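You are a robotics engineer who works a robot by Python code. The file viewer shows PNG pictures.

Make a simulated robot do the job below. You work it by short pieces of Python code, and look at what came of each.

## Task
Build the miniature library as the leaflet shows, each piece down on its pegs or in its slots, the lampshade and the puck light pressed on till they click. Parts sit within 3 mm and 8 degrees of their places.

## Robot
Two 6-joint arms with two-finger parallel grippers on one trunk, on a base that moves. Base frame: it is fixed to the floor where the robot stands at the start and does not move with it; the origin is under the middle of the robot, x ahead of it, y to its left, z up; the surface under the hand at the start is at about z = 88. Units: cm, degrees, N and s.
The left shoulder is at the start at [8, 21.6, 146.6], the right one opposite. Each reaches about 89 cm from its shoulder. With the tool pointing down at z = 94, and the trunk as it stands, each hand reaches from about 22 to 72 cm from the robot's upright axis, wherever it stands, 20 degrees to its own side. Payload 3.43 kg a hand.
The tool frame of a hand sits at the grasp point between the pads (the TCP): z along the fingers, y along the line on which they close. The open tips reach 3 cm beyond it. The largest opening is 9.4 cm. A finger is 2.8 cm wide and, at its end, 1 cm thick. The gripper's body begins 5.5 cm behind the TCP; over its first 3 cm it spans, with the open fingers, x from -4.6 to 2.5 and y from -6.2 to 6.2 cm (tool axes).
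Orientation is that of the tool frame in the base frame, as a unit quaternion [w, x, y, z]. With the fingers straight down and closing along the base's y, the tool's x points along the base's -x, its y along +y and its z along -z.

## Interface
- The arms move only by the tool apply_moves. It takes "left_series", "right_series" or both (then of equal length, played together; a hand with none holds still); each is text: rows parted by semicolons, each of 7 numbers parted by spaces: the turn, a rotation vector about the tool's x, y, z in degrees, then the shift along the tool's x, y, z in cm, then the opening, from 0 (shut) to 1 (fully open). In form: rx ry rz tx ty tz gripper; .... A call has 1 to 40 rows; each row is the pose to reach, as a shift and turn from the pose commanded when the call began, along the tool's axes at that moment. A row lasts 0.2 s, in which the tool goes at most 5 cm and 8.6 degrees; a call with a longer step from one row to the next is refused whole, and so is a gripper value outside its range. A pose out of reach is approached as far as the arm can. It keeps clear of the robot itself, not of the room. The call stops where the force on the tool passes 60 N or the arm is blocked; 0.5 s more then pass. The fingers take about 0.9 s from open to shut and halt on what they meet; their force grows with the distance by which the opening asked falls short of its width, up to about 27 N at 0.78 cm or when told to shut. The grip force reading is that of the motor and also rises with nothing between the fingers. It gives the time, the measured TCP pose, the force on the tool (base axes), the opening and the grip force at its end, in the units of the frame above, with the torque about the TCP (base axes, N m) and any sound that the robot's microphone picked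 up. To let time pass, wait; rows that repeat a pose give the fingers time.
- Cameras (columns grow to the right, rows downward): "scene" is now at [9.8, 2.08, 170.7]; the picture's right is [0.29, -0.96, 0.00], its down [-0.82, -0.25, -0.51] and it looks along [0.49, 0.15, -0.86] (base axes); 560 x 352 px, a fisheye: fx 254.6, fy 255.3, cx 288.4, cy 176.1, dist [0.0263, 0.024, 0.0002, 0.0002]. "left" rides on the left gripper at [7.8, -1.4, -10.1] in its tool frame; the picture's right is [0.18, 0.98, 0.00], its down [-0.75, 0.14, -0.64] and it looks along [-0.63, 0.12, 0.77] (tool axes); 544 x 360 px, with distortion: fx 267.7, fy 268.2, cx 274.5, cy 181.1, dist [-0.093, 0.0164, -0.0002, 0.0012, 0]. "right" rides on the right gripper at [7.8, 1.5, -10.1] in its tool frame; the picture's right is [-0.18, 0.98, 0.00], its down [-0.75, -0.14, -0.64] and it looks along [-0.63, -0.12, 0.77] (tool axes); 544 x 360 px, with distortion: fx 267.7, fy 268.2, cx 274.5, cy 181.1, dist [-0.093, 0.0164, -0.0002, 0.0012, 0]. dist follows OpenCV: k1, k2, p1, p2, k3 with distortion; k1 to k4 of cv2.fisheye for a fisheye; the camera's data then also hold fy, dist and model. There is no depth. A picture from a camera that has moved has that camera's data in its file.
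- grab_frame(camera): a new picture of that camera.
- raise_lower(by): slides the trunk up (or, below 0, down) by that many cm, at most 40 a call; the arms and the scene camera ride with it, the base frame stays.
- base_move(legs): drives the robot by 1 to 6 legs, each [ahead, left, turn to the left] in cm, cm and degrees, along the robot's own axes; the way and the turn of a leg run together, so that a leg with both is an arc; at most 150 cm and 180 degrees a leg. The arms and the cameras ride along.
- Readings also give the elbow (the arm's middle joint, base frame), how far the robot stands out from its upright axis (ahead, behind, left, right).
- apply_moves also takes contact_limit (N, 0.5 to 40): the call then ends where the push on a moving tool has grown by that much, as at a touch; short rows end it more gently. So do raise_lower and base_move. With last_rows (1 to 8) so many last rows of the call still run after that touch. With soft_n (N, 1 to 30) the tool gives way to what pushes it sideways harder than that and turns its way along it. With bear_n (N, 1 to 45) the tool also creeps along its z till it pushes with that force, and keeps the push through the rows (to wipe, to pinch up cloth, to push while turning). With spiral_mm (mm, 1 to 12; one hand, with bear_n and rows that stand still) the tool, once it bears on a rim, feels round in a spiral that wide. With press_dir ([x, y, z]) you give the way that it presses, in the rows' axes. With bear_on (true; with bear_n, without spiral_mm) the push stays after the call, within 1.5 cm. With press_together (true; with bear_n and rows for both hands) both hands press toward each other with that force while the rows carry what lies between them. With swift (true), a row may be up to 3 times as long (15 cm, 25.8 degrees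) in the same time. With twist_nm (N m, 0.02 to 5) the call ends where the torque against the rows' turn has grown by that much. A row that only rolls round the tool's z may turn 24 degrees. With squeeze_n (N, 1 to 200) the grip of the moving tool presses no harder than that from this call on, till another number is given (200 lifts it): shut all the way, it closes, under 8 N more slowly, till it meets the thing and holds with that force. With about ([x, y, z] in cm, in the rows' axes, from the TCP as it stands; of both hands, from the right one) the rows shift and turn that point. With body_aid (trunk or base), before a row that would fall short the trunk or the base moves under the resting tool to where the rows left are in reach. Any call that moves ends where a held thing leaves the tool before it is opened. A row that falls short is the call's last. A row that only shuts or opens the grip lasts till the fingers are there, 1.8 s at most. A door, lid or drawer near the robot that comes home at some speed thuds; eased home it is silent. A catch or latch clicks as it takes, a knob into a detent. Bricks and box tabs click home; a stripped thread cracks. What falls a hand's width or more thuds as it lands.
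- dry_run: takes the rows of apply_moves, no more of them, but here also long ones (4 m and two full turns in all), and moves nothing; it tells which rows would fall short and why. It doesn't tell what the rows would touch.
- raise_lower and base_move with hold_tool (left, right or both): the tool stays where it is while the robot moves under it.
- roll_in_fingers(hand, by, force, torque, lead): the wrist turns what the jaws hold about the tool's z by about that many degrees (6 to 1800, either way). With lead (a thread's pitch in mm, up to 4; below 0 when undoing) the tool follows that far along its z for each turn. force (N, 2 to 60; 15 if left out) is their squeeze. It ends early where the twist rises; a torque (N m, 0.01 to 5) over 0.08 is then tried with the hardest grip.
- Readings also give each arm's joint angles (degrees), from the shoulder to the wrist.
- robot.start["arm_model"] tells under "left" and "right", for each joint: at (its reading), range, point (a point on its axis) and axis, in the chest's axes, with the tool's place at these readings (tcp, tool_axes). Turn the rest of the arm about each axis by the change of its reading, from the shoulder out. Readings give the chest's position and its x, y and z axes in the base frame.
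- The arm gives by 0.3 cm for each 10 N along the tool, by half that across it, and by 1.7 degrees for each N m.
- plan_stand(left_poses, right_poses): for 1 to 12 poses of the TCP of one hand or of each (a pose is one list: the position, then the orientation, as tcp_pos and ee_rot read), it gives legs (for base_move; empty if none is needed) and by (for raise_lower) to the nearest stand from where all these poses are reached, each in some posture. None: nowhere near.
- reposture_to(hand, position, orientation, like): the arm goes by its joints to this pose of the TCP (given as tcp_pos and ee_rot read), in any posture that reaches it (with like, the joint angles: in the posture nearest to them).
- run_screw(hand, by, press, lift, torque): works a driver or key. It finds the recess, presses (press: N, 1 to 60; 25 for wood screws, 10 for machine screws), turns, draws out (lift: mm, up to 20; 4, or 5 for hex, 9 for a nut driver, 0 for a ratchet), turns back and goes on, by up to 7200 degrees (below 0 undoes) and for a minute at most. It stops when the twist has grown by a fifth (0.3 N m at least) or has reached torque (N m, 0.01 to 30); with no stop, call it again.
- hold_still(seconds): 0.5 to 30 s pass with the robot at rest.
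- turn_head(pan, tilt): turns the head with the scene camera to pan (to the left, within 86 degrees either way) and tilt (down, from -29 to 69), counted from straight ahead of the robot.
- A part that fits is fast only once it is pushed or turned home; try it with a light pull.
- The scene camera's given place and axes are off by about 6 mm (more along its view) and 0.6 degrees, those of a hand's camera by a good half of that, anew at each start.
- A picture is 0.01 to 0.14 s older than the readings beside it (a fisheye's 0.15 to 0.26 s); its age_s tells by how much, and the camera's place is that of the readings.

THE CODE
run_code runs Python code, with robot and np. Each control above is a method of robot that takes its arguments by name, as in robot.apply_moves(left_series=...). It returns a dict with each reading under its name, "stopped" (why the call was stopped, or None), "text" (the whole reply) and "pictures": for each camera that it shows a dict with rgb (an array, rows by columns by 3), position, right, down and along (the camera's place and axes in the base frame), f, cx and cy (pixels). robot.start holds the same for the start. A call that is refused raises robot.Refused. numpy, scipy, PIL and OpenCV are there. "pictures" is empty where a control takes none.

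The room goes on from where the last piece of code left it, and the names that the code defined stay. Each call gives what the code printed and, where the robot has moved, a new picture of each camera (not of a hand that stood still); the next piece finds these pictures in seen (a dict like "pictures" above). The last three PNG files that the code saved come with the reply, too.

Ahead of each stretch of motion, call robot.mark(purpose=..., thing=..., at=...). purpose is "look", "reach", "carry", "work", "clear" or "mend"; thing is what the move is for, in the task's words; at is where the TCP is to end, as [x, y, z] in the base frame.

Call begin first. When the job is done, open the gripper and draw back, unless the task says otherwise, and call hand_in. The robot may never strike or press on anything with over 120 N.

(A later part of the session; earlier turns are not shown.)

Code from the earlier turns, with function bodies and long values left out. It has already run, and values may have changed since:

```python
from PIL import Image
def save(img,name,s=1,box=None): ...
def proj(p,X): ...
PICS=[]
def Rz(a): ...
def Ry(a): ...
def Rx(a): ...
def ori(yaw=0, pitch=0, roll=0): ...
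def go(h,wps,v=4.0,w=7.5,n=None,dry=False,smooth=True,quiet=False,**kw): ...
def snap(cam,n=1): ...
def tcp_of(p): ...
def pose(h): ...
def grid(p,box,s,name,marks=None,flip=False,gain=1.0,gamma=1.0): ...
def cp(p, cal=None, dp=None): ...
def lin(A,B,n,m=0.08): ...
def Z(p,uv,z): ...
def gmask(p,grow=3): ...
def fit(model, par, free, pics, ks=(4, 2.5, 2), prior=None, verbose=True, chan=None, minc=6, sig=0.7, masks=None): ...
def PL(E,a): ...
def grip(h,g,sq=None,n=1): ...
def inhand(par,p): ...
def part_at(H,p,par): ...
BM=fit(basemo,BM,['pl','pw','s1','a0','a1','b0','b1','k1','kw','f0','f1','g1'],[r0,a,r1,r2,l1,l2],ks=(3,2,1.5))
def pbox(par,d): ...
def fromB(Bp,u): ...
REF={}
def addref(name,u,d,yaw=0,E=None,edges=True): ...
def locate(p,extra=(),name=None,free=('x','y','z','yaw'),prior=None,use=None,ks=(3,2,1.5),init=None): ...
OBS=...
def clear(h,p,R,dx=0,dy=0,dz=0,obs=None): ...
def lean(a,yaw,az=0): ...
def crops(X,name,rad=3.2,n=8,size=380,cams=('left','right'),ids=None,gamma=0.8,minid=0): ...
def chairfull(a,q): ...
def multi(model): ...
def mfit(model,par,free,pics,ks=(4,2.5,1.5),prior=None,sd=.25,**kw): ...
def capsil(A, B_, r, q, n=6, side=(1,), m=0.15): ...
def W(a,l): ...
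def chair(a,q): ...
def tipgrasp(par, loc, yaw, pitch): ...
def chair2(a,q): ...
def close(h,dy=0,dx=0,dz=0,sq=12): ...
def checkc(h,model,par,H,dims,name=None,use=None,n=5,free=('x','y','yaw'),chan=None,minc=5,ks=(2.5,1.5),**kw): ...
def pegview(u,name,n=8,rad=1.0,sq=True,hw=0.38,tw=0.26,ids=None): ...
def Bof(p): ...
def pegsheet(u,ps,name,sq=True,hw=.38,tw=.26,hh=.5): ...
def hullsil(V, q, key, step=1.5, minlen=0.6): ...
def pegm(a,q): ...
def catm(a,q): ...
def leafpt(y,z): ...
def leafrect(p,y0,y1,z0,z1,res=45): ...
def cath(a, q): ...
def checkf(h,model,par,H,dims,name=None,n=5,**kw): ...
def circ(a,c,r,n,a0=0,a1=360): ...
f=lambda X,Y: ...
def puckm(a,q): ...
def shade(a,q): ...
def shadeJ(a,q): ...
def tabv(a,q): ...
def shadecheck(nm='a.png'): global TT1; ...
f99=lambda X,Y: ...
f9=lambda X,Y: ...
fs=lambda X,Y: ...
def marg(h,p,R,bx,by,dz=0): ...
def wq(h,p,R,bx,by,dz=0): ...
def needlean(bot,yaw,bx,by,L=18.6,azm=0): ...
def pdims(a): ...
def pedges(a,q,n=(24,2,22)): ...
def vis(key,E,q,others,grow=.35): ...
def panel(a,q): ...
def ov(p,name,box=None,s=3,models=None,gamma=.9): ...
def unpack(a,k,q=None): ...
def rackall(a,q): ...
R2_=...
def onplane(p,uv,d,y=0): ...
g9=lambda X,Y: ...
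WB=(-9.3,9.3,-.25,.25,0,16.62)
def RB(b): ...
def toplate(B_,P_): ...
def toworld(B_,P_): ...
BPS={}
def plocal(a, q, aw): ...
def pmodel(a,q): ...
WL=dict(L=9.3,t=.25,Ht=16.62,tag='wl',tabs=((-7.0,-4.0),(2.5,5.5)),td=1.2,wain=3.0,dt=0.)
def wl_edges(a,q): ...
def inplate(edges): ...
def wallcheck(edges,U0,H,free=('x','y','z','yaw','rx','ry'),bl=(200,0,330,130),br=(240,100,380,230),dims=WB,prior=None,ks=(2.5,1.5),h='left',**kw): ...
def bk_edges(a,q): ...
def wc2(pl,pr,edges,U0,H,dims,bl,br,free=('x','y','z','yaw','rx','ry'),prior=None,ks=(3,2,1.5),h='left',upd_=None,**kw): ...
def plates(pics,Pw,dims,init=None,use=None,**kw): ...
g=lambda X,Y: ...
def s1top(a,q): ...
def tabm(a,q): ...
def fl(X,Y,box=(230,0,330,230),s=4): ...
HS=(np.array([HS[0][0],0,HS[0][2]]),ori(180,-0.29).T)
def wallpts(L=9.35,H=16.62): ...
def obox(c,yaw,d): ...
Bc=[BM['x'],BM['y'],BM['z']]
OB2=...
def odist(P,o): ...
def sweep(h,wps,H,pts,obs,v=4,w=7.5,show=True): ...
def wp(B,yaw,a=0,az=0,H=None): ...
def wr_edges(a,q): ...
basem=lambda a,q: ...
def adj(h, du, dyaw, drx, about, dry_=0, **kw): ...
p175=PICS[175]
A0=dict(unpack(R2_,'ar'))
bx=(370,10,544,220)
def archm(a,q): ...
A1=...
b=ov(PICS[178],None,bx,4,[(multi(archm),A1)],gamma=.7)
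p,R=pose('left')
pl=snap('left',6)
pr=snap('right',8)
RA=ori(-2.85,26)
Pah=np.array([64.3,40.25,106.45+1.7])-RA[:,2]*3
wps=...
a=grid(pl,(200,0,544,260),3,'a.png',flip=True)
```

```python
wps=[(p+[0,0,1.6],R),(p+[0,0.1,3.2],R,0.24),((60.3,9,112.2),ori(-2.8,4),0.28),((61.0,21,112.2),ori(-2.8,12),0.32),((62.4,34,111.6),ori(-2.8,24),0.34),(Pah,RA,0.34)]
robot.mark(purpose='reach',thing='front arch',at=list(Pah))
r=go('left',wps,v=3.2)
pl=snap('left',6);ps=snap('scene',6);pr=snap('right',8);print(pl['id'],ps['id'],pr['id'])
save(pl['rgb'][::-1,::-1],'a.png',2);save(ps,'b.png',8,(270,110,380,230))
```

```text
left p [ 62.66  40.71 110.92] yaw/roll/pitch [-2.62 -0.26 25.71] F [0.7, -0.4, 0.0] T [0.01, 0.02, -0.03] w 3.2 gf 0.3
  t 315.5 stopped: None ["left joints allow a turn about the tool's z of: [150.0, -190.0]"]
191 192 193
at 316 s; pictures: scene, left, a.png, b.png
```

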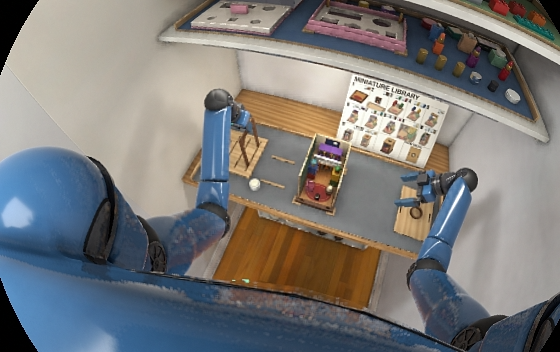

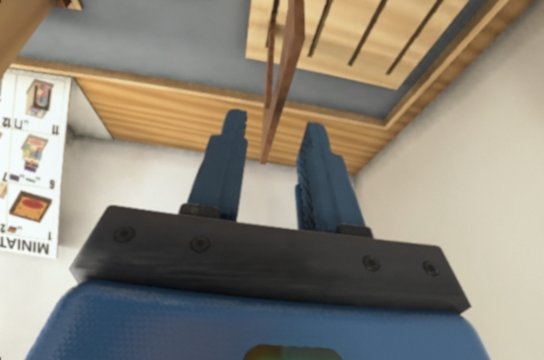

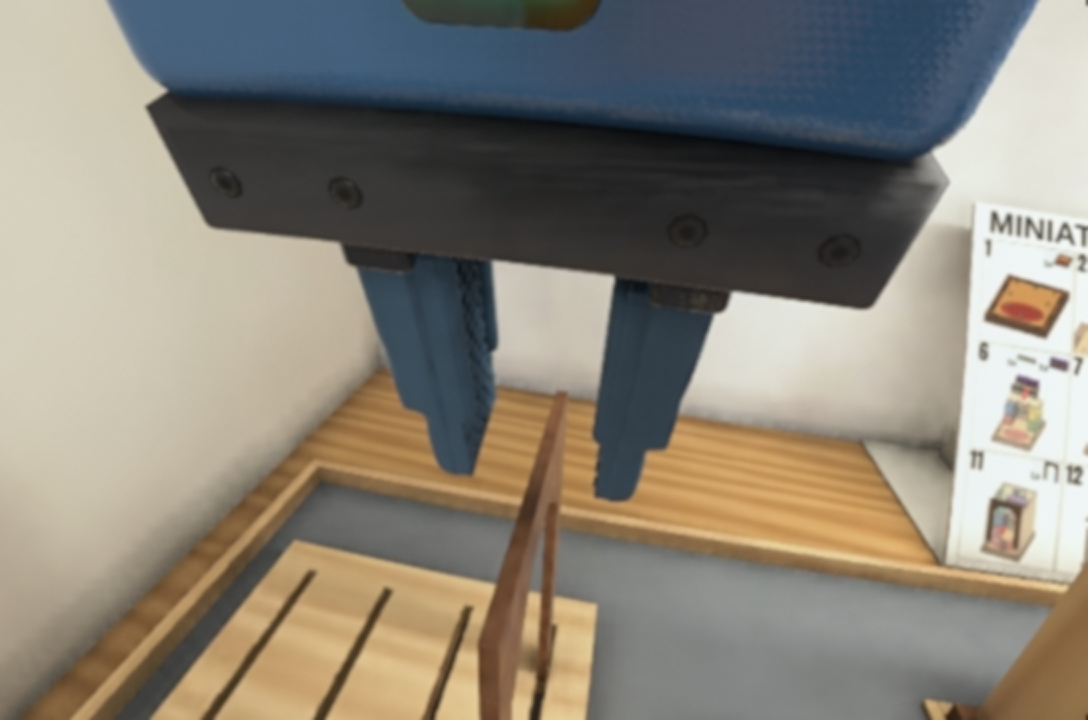

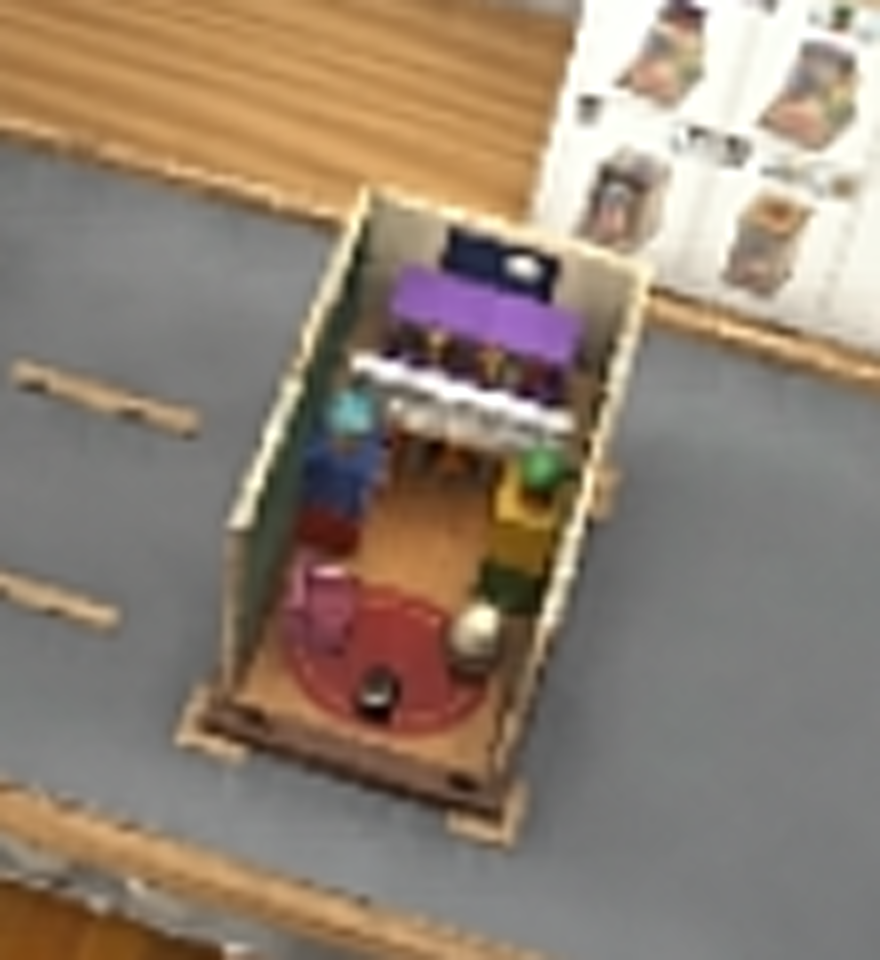

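```python
bx2=(240,0,330,180)
for nm,X,Y,z in (('far top',562,392,106.45),('near top l',479,641,106.45),('near top r',498,643,106.45)):
    print(nm,Z(pl,(544-X/2-.5,360-Y/2-.5),z))
def archtop(a,q):
    L,t,H=a['L'],a['t'],a['Ht']
    return PL(np.vstack([lin((-L+.4,t,H),(L-.4,t,H),24,0),lin((-L,t,H-.3),(-L,t,H-2.0),6,0),lin((-L,-.2,H),(-L,.2,H),3,0),lin((L,-.15,H),(L,.15,H),2,0),lin((a['li'],t,1.5),(a['li'],t,9),12,0),lin((L,-t,2.5),(L,-t,H-.5),20,0)]),a)
A2={k:v for k,v in A1.items() if not k.startswith(('dx','dy'))}
a=ov(pl,None,bx2,5,[(archtop,A2)],gamma=.8)
A2=fit(archtop,A2,['x','y','rx','yaw'],[pl],ks=(3,2,1.2),prior={'x':.3,'y':.3,'rx':1,'yaw':.4},minc=4)
b=ov(pl,None,bx2,5,[(archtop,A2)],gamma=.8)
Image.fromarray(np.hstack([a,b])).save('a.png');print(W(A2,(0,0,A2['Ht'])),tcp_of(pl))
```

```text
far top [ 70.79  40.41 106.45]
near top l [ 58.84  41.23 106.45]
near top r [ 58.87  40.81 106.45]
x=64.63(0.05) y=39.82(0.03) rx=-3.07(0.11) yaw=-2.78(0.09) | rms [(55, 0.21)]
[ 64.73  40.69 106.48] (array([ 62.66,  40.71, 110.92]), array([[-0.9 ,  0.05,  0.43],
       [ 0.04,  1.  , -0.02],
       [-0.43, -0.  , -0.9 ]]))
at 316 s; pictures: a.png
```

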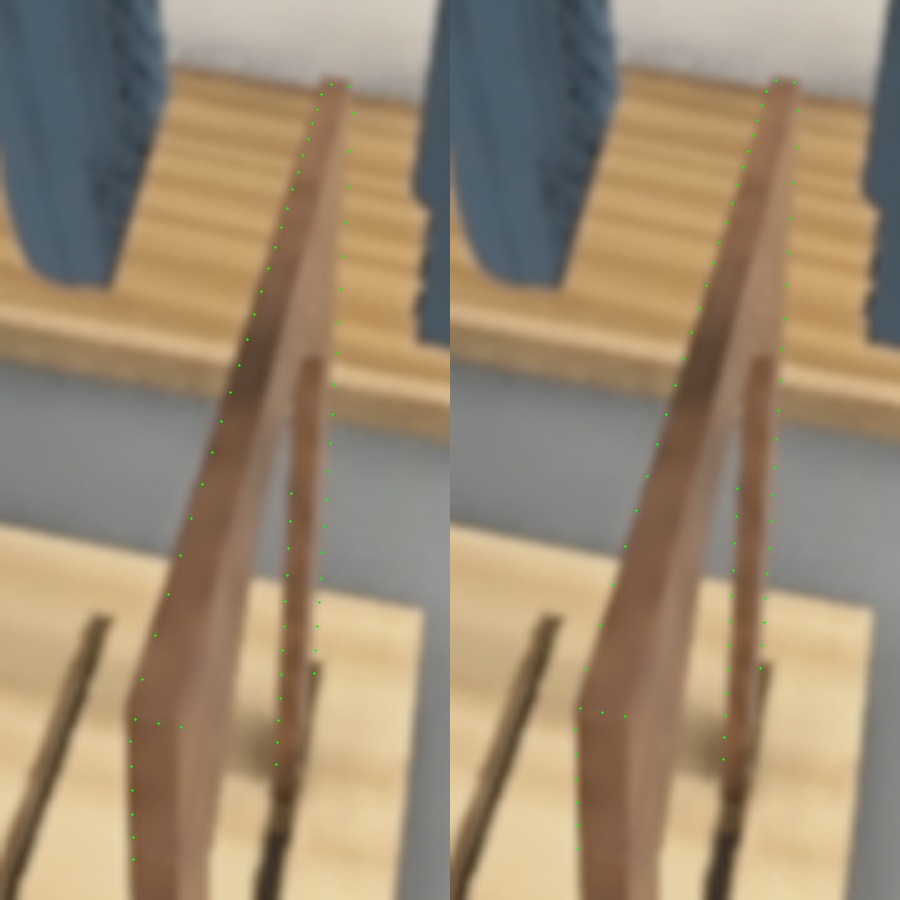

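```python
RA=ori(-2.8,26)
Pg=np.array([64.68,39.95,105.2])-RA[:,2]*3
robot.mark(purpose='reach',thing='front arch',at=list(Pg))
r=go('left',[(Pg+[-0.25,0.25,1.5],RA),(Pg,RA)],v=1.3,contact_limit=5);print(Pg)
pl=snap('left',6);print(pl['id'])
a=ov(pl,None,bx2,5,[(archtop,A2)],gamma=.8)
A3=fit(archtop,A2,['x','y','z'],[pl],ks=(3,2,1.2),prior={'x':.3,'y':.3,'z':.15},minc=4)
b=ov(pl,None,bx2,5,[(archtop,A3)],gamma=.8)
Image.fromarray(np.hstack([a,b])).save('a.png');t,R=tcp_of(pl);print(R.T@(W(A3,(0,0,A3['Ht']))-t),R.T@(W(A3,(0,0,0))-t))
```

```text
left p [ 63.33  39.74 108.05] yaw/roll/pitch [-2.71 -0.02 26.16] F [0.1, -0.3, -0.4] T [0.02, -0.02, -0.02] w 3.2 gf 0.1
  t 317.3 stopped: None ["left joints allow a turn about the tool's z of: [150.0, -180.0]"]
[ 63.37  40.01 107.9 ]
194
x=64.56(0.05) y=39.76(0.01) z=90.26(0.04) | rms [(47, 0.26)]
[-0.55  0.96  1.8 ] [ 6.74  0.08 16.51]
at 317 s; pictures: scene, left, a.png
```

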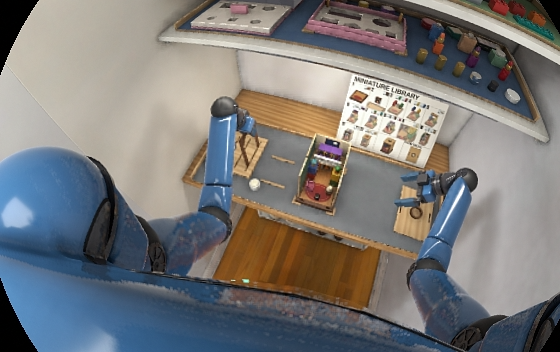

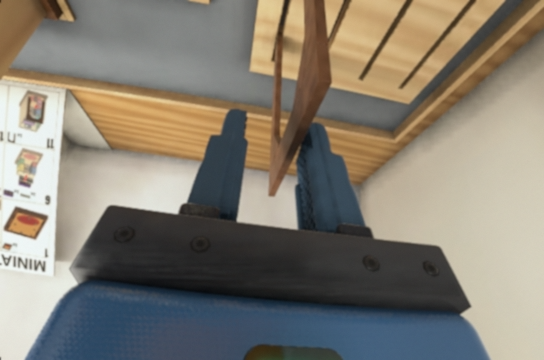

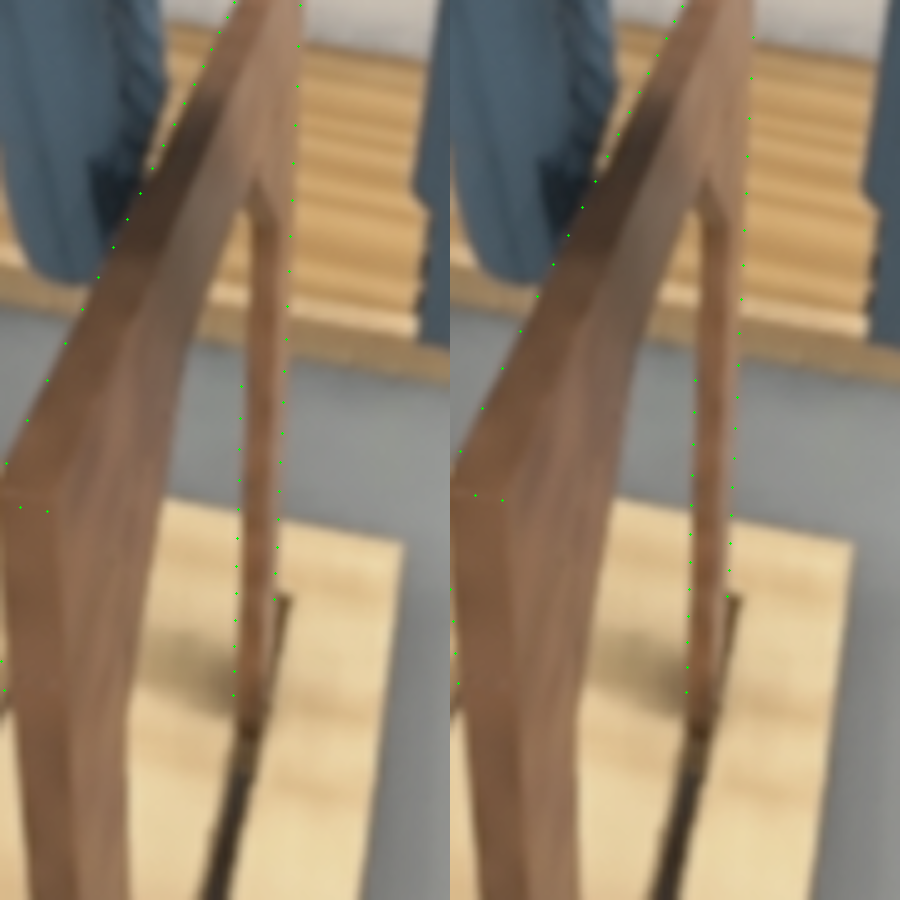

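```python
r=close('left',0.06,0,0,sq=200)
p0,R0_=pose('left');pg=snap('left',6)
robot.mark(purpose='carry',thing='front arch',at=list(p0+[0,0,2.8]))
r=go('left',[(p0+[0,0,2.8],R0_)],v=1.0,contact_limit=12)
pl=snap('left',8);ps=snap('scene',6);print(pg['id'],pl['id'],ps['id'])
bx3=(230,0,330,200)
a=grid(pg,bx3,5,None,flip=True,gamma=.8);b=grid(pl,bx3,5,None,flip=True,gamma=.8)
Image.fromarray(np.hstack([a,b])).save('a.png');save(ps,'b.png',7,(200,90,300,200))
```

```text
left p [ 63.43  39.78 107.83] yaw/roll/pitch [-2.48 -0.13 26.12] F [-0.4, 1.0, 0.6] T [0.02, 0.02, -0.02] w 0.4 gf 26.4
  t 318.2 stopped: None ["left joints allow a turn about the tool's z of: [150.0, -190.0]"]
left p [ 63.52  39.85 110.65] yaw/roll/pitch [-2.48 -0.06 26.12] F [0.7, 0.9, -1.0] T [-0.04, 0.01, -0.01] w 0.4 gf 26.6
  t 319.9 stopped: None ["left joints allow a turn about the tool's z of: [150.0, -180.0]"]
195 196 197
at 320 s; pictures: scene, left, a.png, b.png
```

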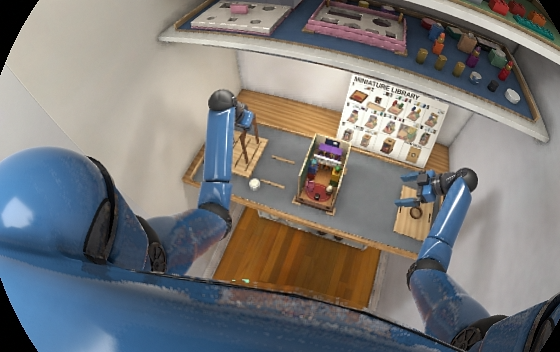

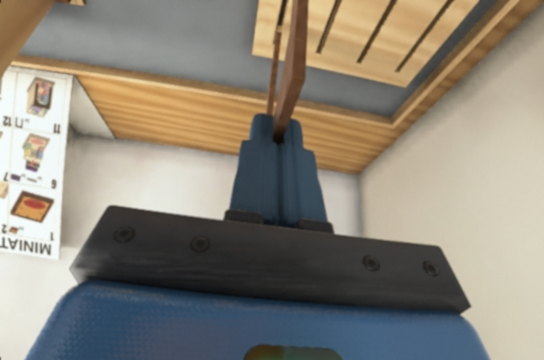

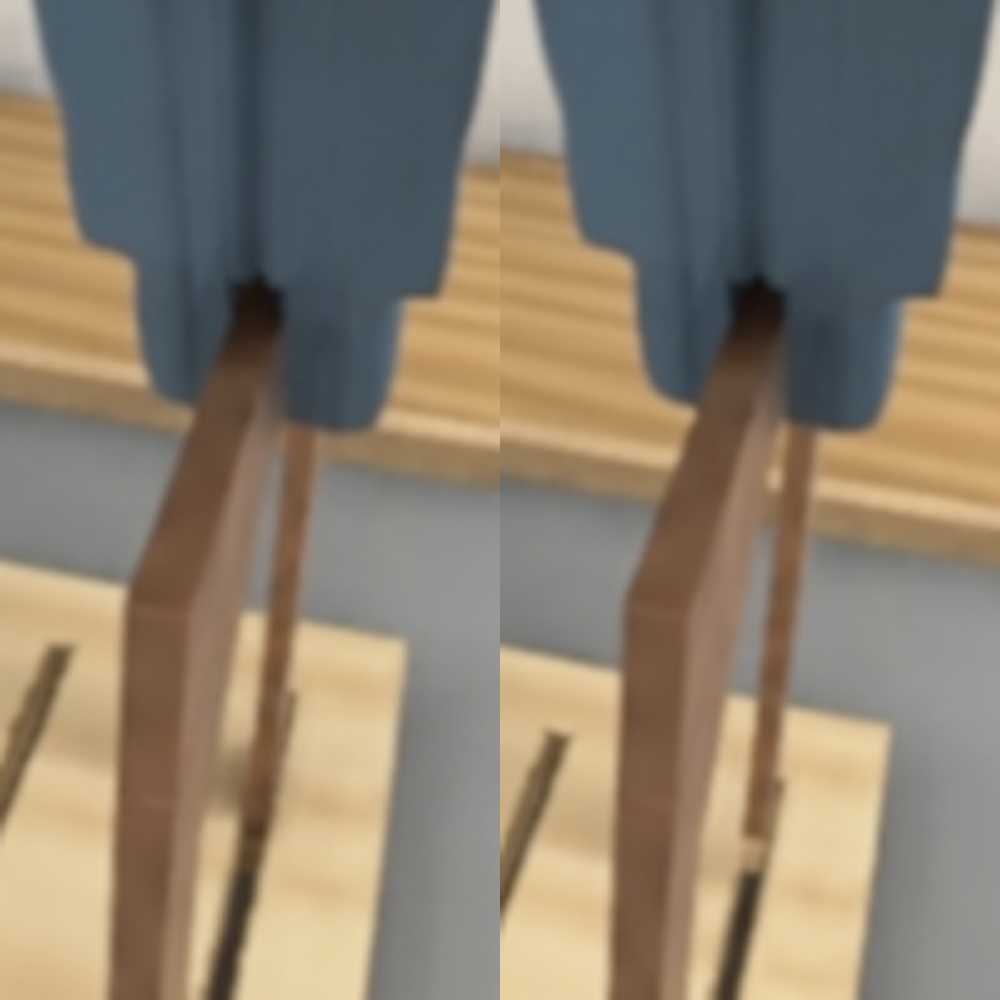

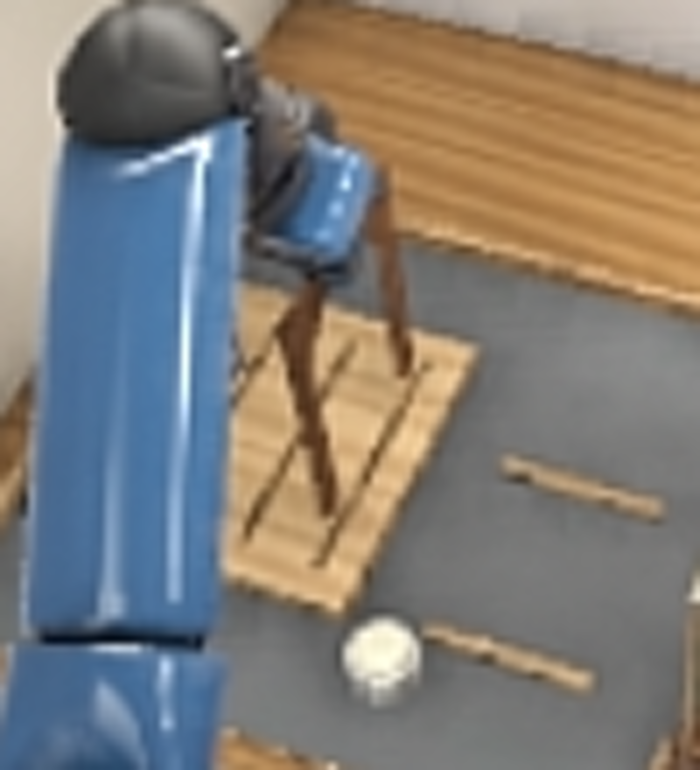

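```python
Ag=dict(A2,x=64.6,y=39.76,z=90.1,rx=0,ry=0,yaw=-2.48,t=.21)
t,R=tcp_of(pg);Ag['y']=t[1]+(Ag['x']-t[0])*np.tan(np.radians(-2.48))
HA0=inhand(Ag,pg);print(HA0[0])
Al=part_at(HA0,pl,Ag)
def archhand(a,q):
    L,t,H,li=a['L'],a['t'],a['Ht'],a['li']
    return PL(np.vstack([lin((-L+.3,t,H),(-2.2,t,H),12,0),lin((-L+.3,-t,H),(-2.2,-t,H),12,0),lin((-L,t,H-.3),(-L,t,H-3.0),8,0),lin((-L,-t,H-.3),(-L,-t,H-3.0),8,0),lin((-L,-.12,H),(-L,.12,H),4,0),lin((li,t,1),(li,t,9),12,0),lin((L,-t,2.5),(L,-t,11),16,0),lin((li,-.05,0),(li,.05,0),3,0)]),a)
a=ov(pl,None,(250,0,320,130),8,[(archhand,Al)],gamma=.8)
Al2=fit(archhand,Al,['x','y','z','rx','yaw'],[pl],ks=(2,1.2),prior={'x':.2,'y':.2,'z':.15,'rx':.5,'yaw':.3},minc=3,masks=[gmask(pl,0)])
b=ov(pl,None,(250,0,320,130),8,[(archhand,Al2)],gamma=.8)
Image.fromarray(np.hstack([a,b])).save('a.png');HA=inhand(Al2,pl);print(HA,{k:round(float(Al[k]),2) for k in('x','y','z','yaw','rx','ry')})
q=cp(pl)
for nm,uv,loc in (('top corner',fl(160,610,bx3,5),(-5.98,0,16.4)),('foot',fl(255,838,bx3,5),(4.44,0,0)),('tab end',fl(252,872,bx3,5),(4.6,0,-1.3)),('seam',fl(150,802,bx3,5),(-5.98,0,14.5))):
    print(nm,np.round(uv,1),proj(q,W(Al,loc)[None]),proj(q,W(Al2,loc)[None]))
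```

```text
[ 6.75  0.04 16.43]
x=64.13(0.11) y=39.74(0.02) z=93.59(0.11) rx=0.04(0.12) yaw=-2.14(0.14) | rms [(56, 0.3)]
(array([ 6.95, -0.06, 15.59]), array([[-0.9 ,  0.  , -0.44],
       [ 0.01,  1.  , -0.  ],
       [ 0.44, -0.  , -0.9 ]])) {'x': 64.69, 'y': 39.81, 'z': 92.92, 'yaw': -2.49, 'rx': 0.07, 'ry': -0.0}
top corner [297.5  77.5] [298.61  73.17] [298.22  74.81]
foot [278.5  31.9] [279.56  30.29] [279.39  29.58]
tab end [279.1  25.1] [280.27  23.37] [280.13  22.47]
seam [299.5  39.1] [300.77  36.92] [300.58  35.24]
at 320 s; pictures: a.png
```

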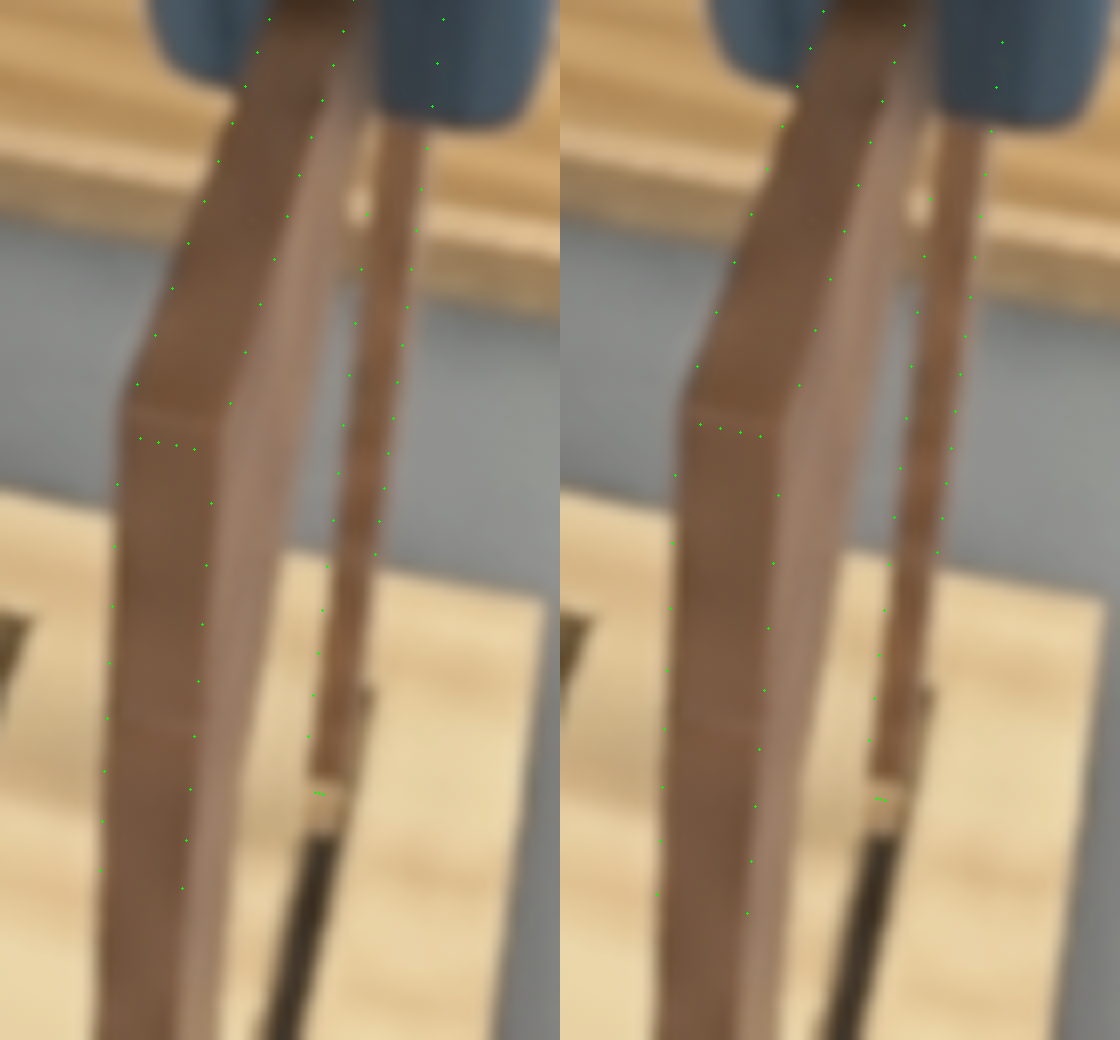

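```python
Ag.update(x=64.58,z=90.28);HA=inhand(Ag,pg);HA=(np.array([HA[0][0],0,HA[0][2]]),ori(0,26.12).T);print(HA[0])
def wpa(B,yaw,a=0,az=0):
    R=Rz(az)@Ry(-a)@Rz(-az)@ori(yaw,26.12);return (np.array(B,float)-R@HA[0],R)
apts=np.array([(x,0,z) for x in(-6,-4.4,4.4,6) for z in np.linspace(-1.3,16.4,14)]+[(x,0,z) for x in np.linspace(-6,6,9) for z in(14.5,16.4)])
OB3={k:v for k,v in OB2.items() if k not in('arch',)};OB3['rwall']=obox(Bc,-2.7,(-9.4,9.4,-6.6,-6.1,0,17.5))
Bh=fromB(BM,(-10.2,0,2.15))
wps=[wpa((60.5,38,93.3),-14),wpa((55,32.5,93.4),-42,3,10),wpa((50.8,24,93.2),-74,7,0),wpa((49.4,16,92.9),-90,5,-10),wpa((49.6,11.5,92.75),-92.7,1.5,-10),wpa(Bh,-92.7)]
rows=sweep('left',wps,HA,apts,OB3,v=3.2,w=7)
r=go('left',wps,v=3.2,w=7,dry=True)
for p,R in wps: clear('left',p,R,obs={'shelf':OBS['shelf']})
```

```text
[ 6.69  0.   16.26]
16 {'puck': (0.7, 7), 'rack': (1.7, 0), 'plate': (0.8, 15), 'lwall': (0.3, 11), 'stack': (8.0, 9), 'furn': (1.4, 11), 'room': (22.1, 0), 'rhand': (20.6, 15), 'rwall': (0.8, 15)}
16 every row is in reach
left [ 59.4  38.3 110.8] err 0.00 [ 17.  16.   0. 103.  13. -96. -27.] {'shelf': 12.2}
left [ 53.2  33.1 110.9] err 0.00 [  17.    9.    0.  113.   23. -104.  -51.] {'shelf': 16.0}
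left [ 48.3  25.1 110.6] err 0.00 [  10.    4.    0.  118.   29. -110.  -73.] {'shelf': 17.8}
left [ 47.9  17.4 110.4] err 0.00 [  -1.    7.    0.  114.   29. -113.  -76.] {'shelf': 15.7}
left [ 49.2  12.7 110.3] err 0.00 [  -8.   12.    0.  108.   29. -113.  -72.] {'shelf': 13.6}
left [ 50.3  11.7 110.3] err 0.00 [  -9.   14.    0.  105.   28. -113.  -71.] {'shelf': 12.6}
at 320 s; pictures: scene
```

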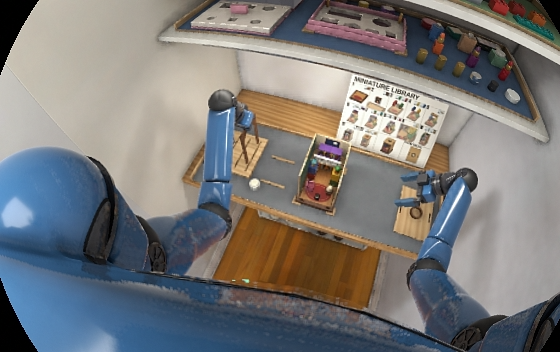

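```python
wps=[wpa((60.3,38,93.6),-15),wpa((54.5,32.5,94.0),-46,4,10),wpa((49.6,24.5,93.6),-79,9,0),wpa((48.6,16.5,93.0),-91,7,-10),wpa((49.3,11.8,92.8),-92.7,2.5,-10),wpa(Bh,-92.7)]
rows=sweep('left',wps,HA,apts,OB3,v=3.2,w=7)
r=go('left',wps,v=3.2,w=7,dry=True)
```

```text
17 {'puck': (1.2, 8), 'rack': (1.8, 0), 'plate': (0.8, 16), 'lwall': (0.8, 11), 'stack': (9.2, 9), 'furn': (2.6, 16), 'room': (22.0, 0), 'rhand': (20.6, 16), 'rwall': (0.8, 16)}
17 every row is in reach
at 320 s; pictures: scene
```

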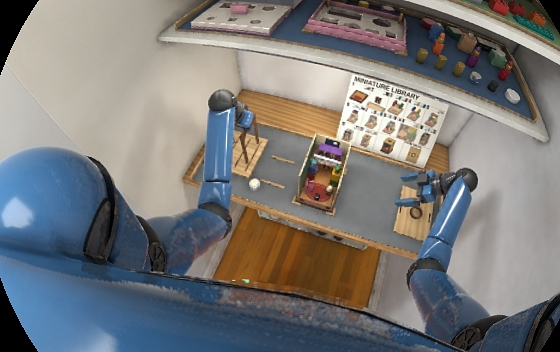

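```python
wps=[wpa((60.1,38,93.6),-16),wpa((54,32.8,94.0),-48,5,10),wpa((48.7,25.2,93.6),-82,10,0),wpa((48.0,16.5,93.0),-92,8,-10),wpa((49.1,11.6,92.8),-92.7,3,-10),wpa(Bh,-92.7)]
rows=sweep('left',wps,HA,apts,OB3,v=3.0,w=7)
r=go('left',wps,v=3.0,w=7,dry=True)
if 'every row' in r['text']:
    robot.mark(purpose='carry',thing='front arch',at=list(wps[-1][0]))
    r=go('left',wps,v=3.0,w=7)
    pl=snap('left',8);pr=snap('right',8);ps=snap('scene',8);print(pl['id'],pr['id'],ps['id'])
    save(pl['rgb'][::-1,::-1],'a.png',2);save(pr['rgb'][::-1,::-1],'b.png',5,(140,110,330,300));save(ps,'c.png',8,(270,110,380,230))
```

```text
18 {'puck': (1.3, 8), 'rack': (1.8, 0), 'plate': (0.8, 17), 'lwall': (0.8, 17), 'stack': (10.2, 9), 'furn': (2.6, 17), 'room': (22.0, 0), 'rhand': (20.6, 17), 'rwall': (0.8, 17)}
18 every row is in reach
left p [ 50.26  11.55 109.89] yaw/roll/pitch [-92.92  -0.11  25.86] F [-0.3, -0.2, -0.7] T [-0.04, -0.03, -0.02] w 0.4 gf 27.3
  t 324.0 stopped: None ["left joints allow a turn about the tool's z of: [100.0, -240.0]"]
198 199 200
at 324 s; pictures: scene, left, a.png, b.png, c.png
```

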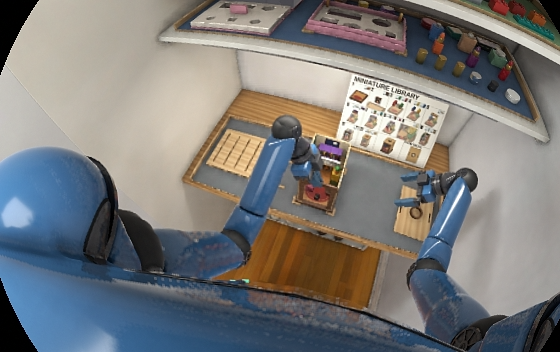

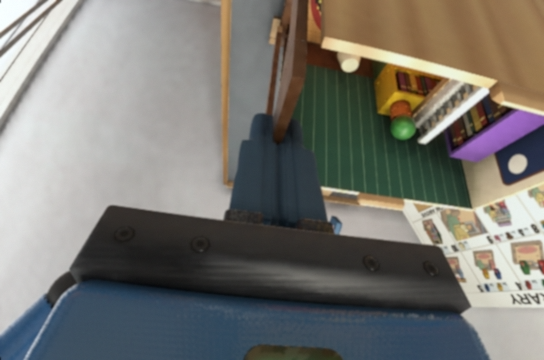

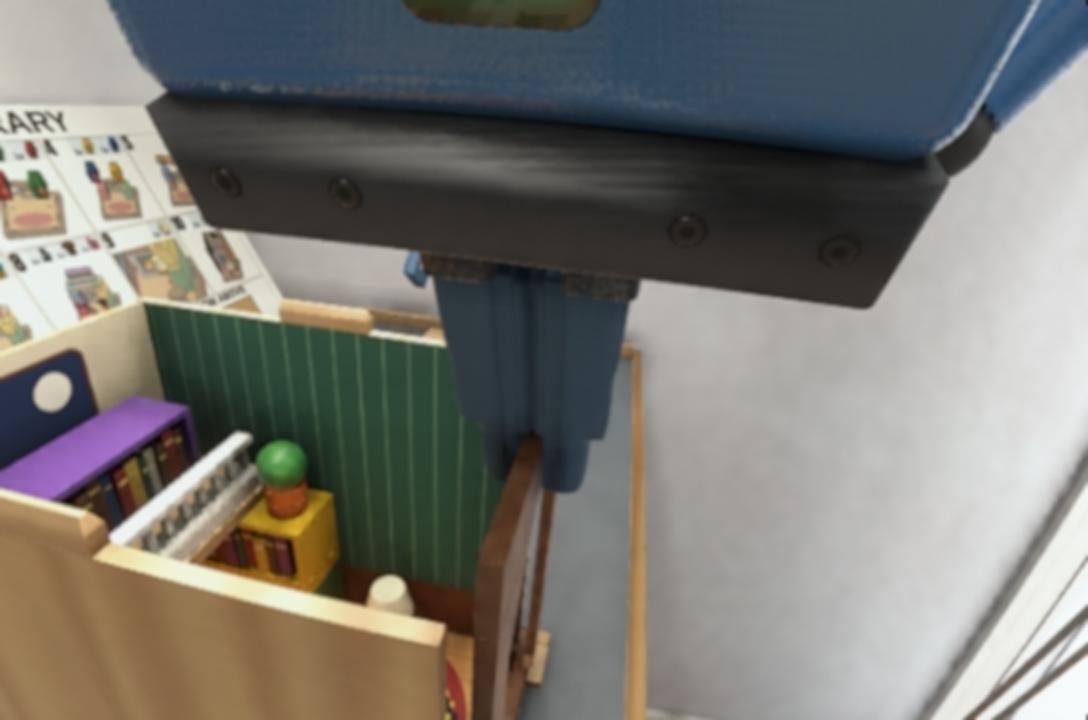

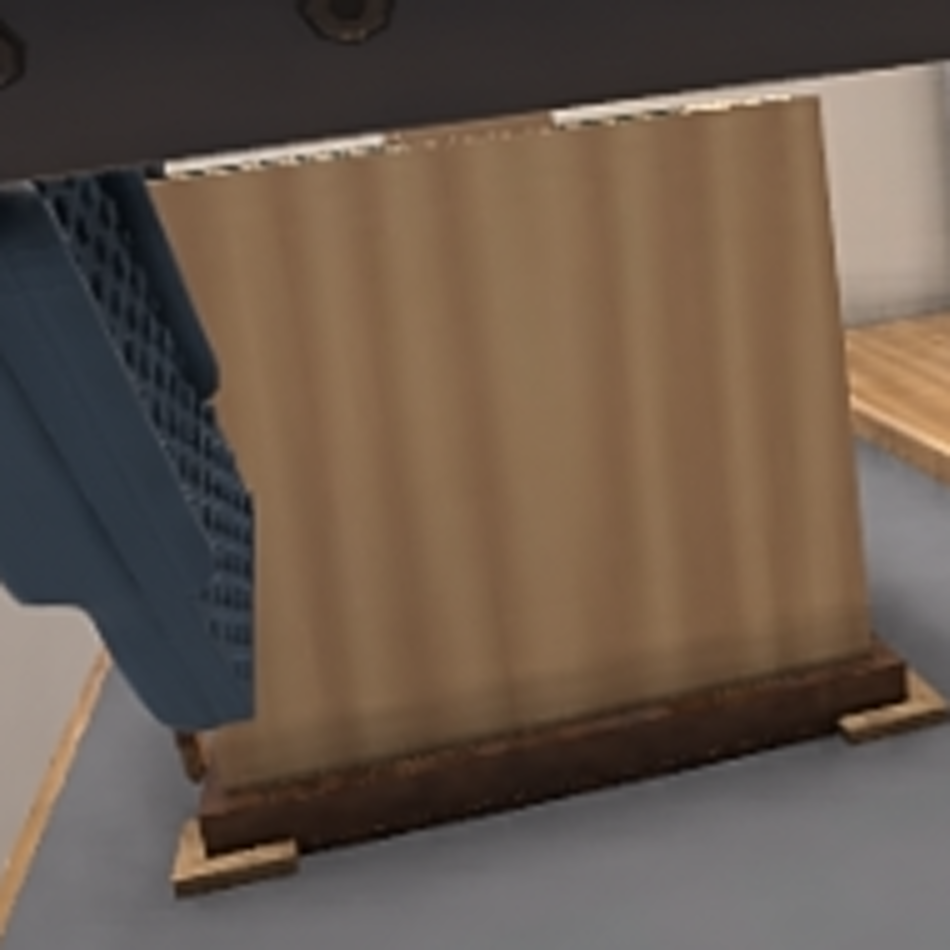

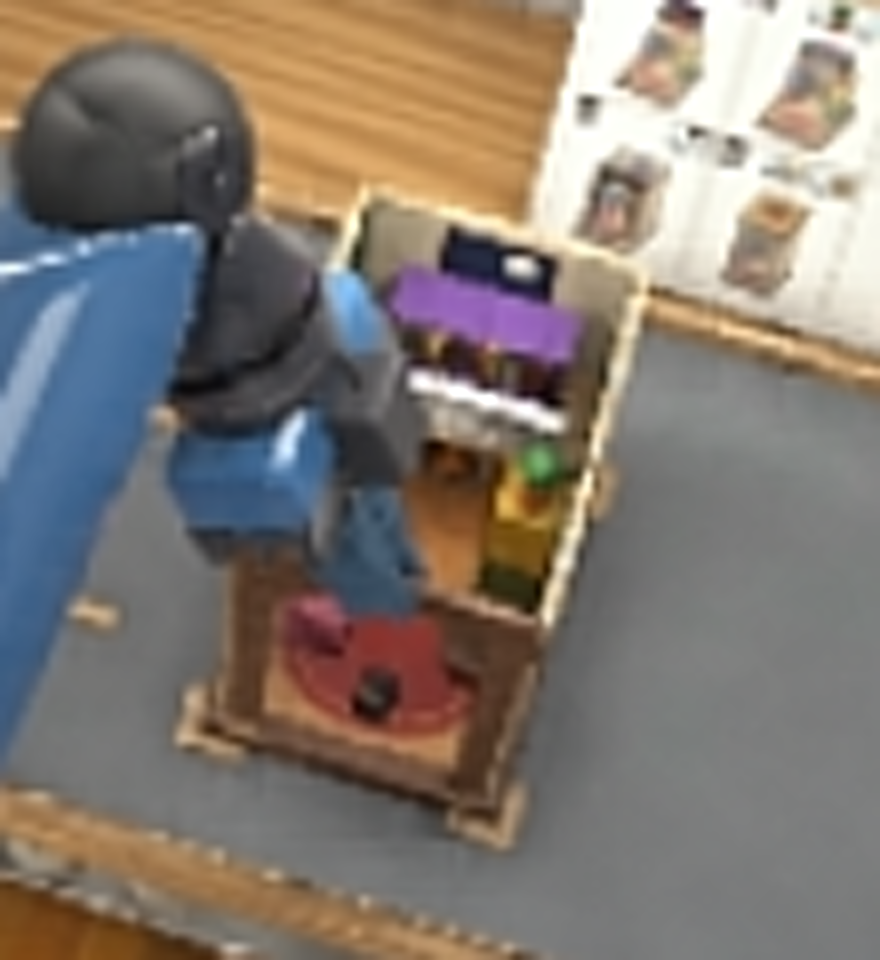

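```python
print(list(REF.keys()));print(REF['lwall'][1] if 'lwall' in REF else None)
addref('rwall',(0,-6.35,0),(-9.35,9.35,-.25,.25,0,16.62),yaw=180,edges=False)
AR=dict(Ag);Pw=part_at(HA,pl,AR);print({k:round(float(Pw[k]),2) for k in('x','y','z','yaw','rx','ry')})
Bp=locate(pl,[pbox(Pw,(-6,6,-.2,.2,0,16.4))],name='a.png')
def wallsm(a,q):
    # a: plate pose plus the walls' lean (lv, rv: top offsets), tab ends
    H=a.get('WH',16.62);l=6.35+a['lv'];r=-6.35+a['rv'];t=.25
    E=[lin((-9.2,l+s*t,H),(-2.4,l+s*t,H),20,0) for s in(-1,1)]+[lin((-9.35+a['lu'],l-.15,H),(-9.35+a['lu'],l+.15,H),3,0),lin((-9.35+a['lu'],l-t,H-.3),(-9.35+a['lu'],l-t-a['lv']*.25,H-4),10,0)]
    E+=[lin((-5,r+t,H),(-2.4,r+t,H),10,0),lin((2.4,r+t,H),(8.7,r+t,H),14,0),lin((-8,-6.1+a['rv']*.2,3.3),(-5.5,-6.1+a['rv']*.2,3.3),8,0),lin((-2,-6.1+a['rv']*.2,3.3),(-.5,-6.1+a['rv']*.2,3.3),4,0)]
    return PL(np.vstack(E),a)
Wq=dict(Bp,lv=0,rv=0,lu=0)
a=ov(pl,None,(250,0,544,230),4,[(wallsm,Wq),(archhand,Pw)],gamma=.8);Image.fromarray(a).save('b.png')
```

```text
['red', 'grn', 'fire', 'blu', 'yel', 'gal', 'rail', 'pur', 'globe', 'plant', 'chair', 'cat', 'table', 'shade', 'lwall', 'bwall']
(array([0.  , 6.35, 0.  ]), 0, (-9.35, 9.35, -0.25, 0.25, 0, 16.62))
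{'x': 50.18, 'y': 10.48, 'z': 92.33, 'yaw': -92.92, 'rx': -0.11, 'ry': 0.26}
x=60.20(0.03) y=10.21(0.03) z=90.79(0.03) yaw=-2.50(0.20) | rms [(104, 0.48)]
at 324 s; pictures: a.png, b.png
```

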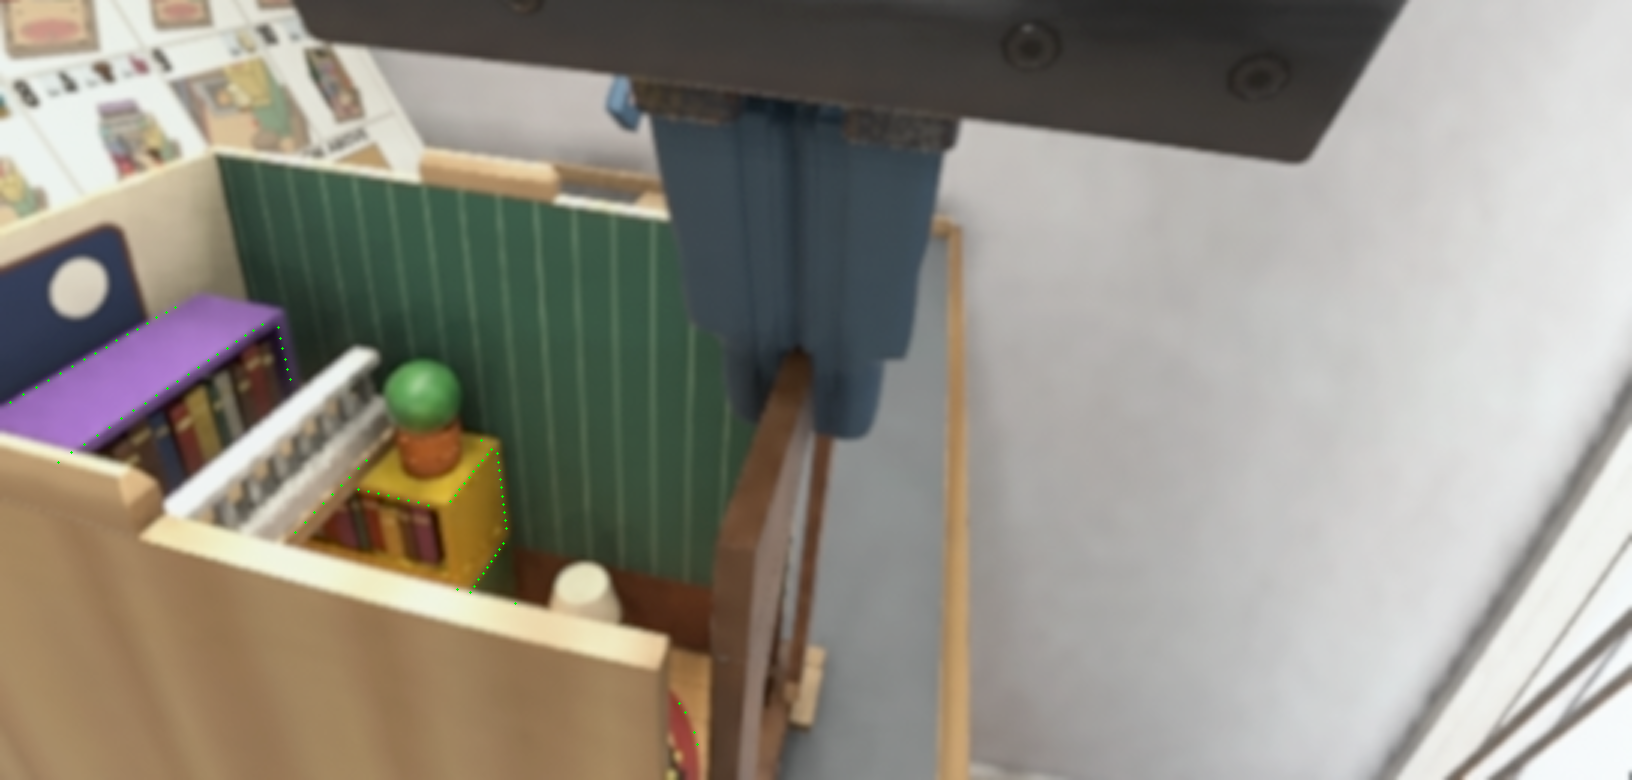

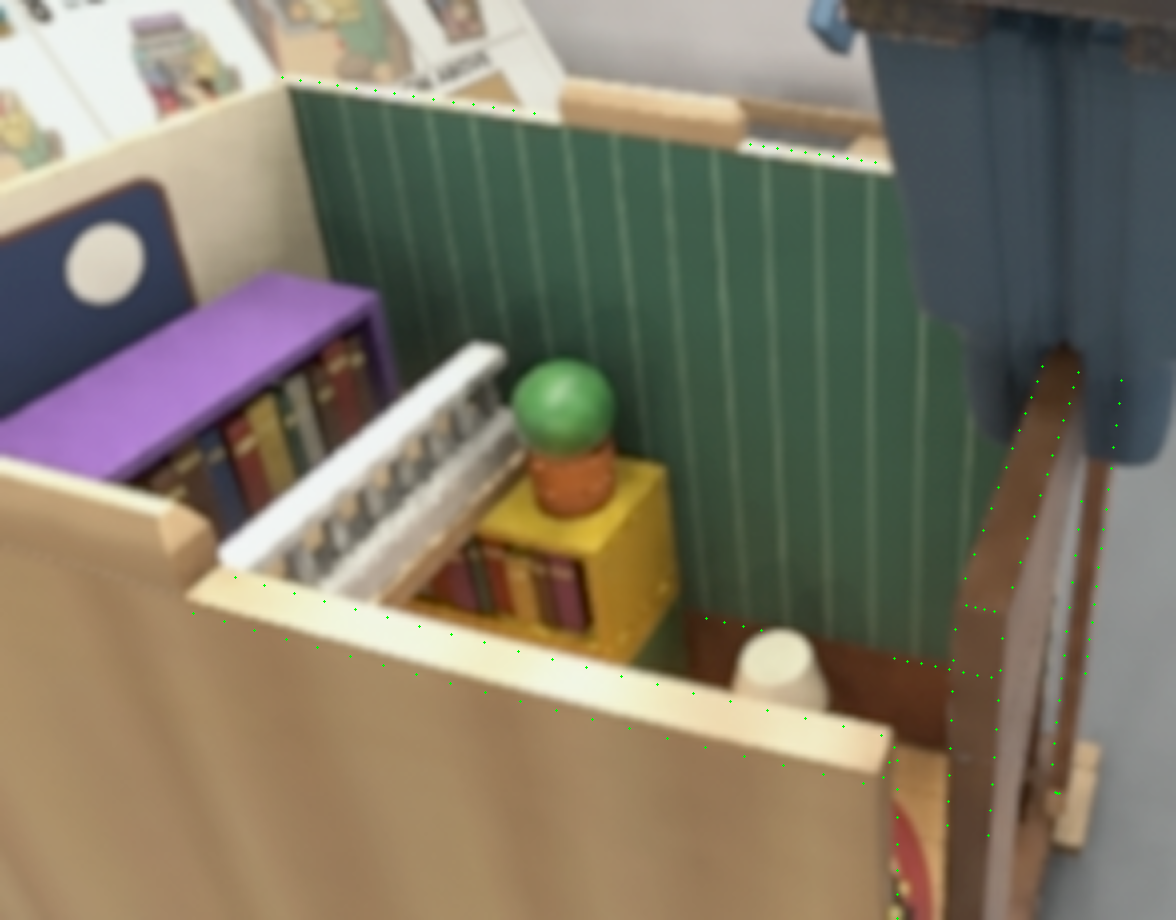

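```python
P189=PICS[189];P182=PICS[182];P198=pl
del REF['rwall']
Pw182=part_at(HS,P182,WL)
def loc6(p,extra,pr_=.25):
    B0=locate(p,extra,ks=(3,2))
    return locate(p,extra,init=B0,ks=(1.5,1.2),free=('x','y','z','yaw','rx','ry'),prior={'x':.3,'y':.3,'z':.2,'yaw':.5,'rx':pr_,'ry':pr_})
BPS[182]=loc6(P182,[pbox(Pw182,WB)])
addref('rwall',(0,-6.35,0),(-9.35,9.35,-.25,.25,0,16.62),yaw=180,edges=False)
BPS[189]=loc6(P189,[]);BPS[198]=loc6(P198,[pbox(Pw,(-6,6,-.2,.2,0,16.4))])
def walls2(a,q):
    H=a['WH'];l=6.35+a['lv'];r=-6.35+a['rv'];t=.25;i=q['id'];wz=a['wain'];k=wz/H
    if i==198:
        E=[lin((-9.2,l+s*t,H),(-2.4,l+s*t,H),20,0) for s in(-1,1)]+[lin((-9.35+a['lu'],l-t,H-.3),(-9.35+a['lu'],l-t-a['lv']*.25,H-4),10,0)]
        E+=[lin((-5,r+t,H),(-2.4,r+t,H),10,0),lin((2.4,r+t,H),(8.7,r+t,H),14,0),lin((-8,-6.1+a['rv']*k,wz),(-5.5,-6.1+a['rv']*k,wz),8,0),lin((-2,-6.1+a['rv']*k,wz),(-.5,-6.1+a['rv']*k,wz),4,0)]
    elif i in(189,182):
        E=[lin((-5 if i==189 else -7,l+s*t,H),(-2.4,l+s*t,H),10,0) for s in(-1,1)]+[lin((2.6,l+s*t,H),(5.5 if i==189 else 8,l+s*t,H),10,0) for s in(-1,1)]+[lin((-6,6.1+a['lv']*k,wz),(-1,6.1+a['lv']*k,wz),12,0)]
        if i==189: E+=[lin((-6.8,r+s*t,H),(-2.4,r+s*t,H),14,0) for s in(-1,1)]
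    return PL(np.vstack(E),BPS[i])
WW=fit(walls2,dict(WH=16.55,lv=0,rv=0,lu=0,wain=3.3),['WH','lv','rv','lu','wain'],[P198,P189,P182],ks=(3,2,1.2),minc=4)
a=ov(P198,None,(250,0,544,230),3,[(walls2,WW)],gamma=.8);b=ov(P189,None,(250,0,544,230),3,[(walls2,WW)],gamma=.8)
Image.fromarray(np.hstack([a,b])).save('a.png')
print({k:round(float(v),2) for k,v in toplate(BPS[198],Pw).items() if k in('x','y','z','yaw','rx','ry')})
```

```text
x=60.45(0.01) y=9.87(0.02) z=90.48(0.03) yaw=-2.77(0.07) | rms [(255, 0.42)]
x=60.45(0.01) y=9.87(0.02) z=90.49(0.03) yaw=-2.78(0.09) rx=-0.04(0.13) ry=-0.06(0.10) | rms [(240, 0.32)]
x=60.42(0.01) y=9.97(0.01) z=90.35(0.03) yaw=-2.93(0.06) | rms [(273, 0.39)]
x=60.40(0.01) y=9.94(0.01) z=90.41(0.02) yaw=-3.04(0.08) rx=-0.18(0.10) ry=-0.07(0.09) | rms [(247, 0.27)]
x=60.21(0.03) y=10.20(0.03) z=90.79(0.03) yaw=-2.44(0.20) | rms [(108, 0.51)]
x=60.23(0.04) y=10.21(0.04) z=90.78(0.03) yaw=-2.57(0.31) rx=-0.17(0.27) ry=-0.25(0.17) | rms [(95, 0.31)]
WH=16.45(0.01) lv=0.06(0.01) rv=0.01(0.00) lu=-0.05(0.02) wain=3.33(0.02) | rms [(25, 0.14), (79, 0.19), (52, 0.17)]
{'x': -10.05, 'y': -0.19, 'z': 1.6, 'yaw': -90.35, 'rx': -0.36, 'ry': 0.43}
at 324 s; pictures: a.png
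```

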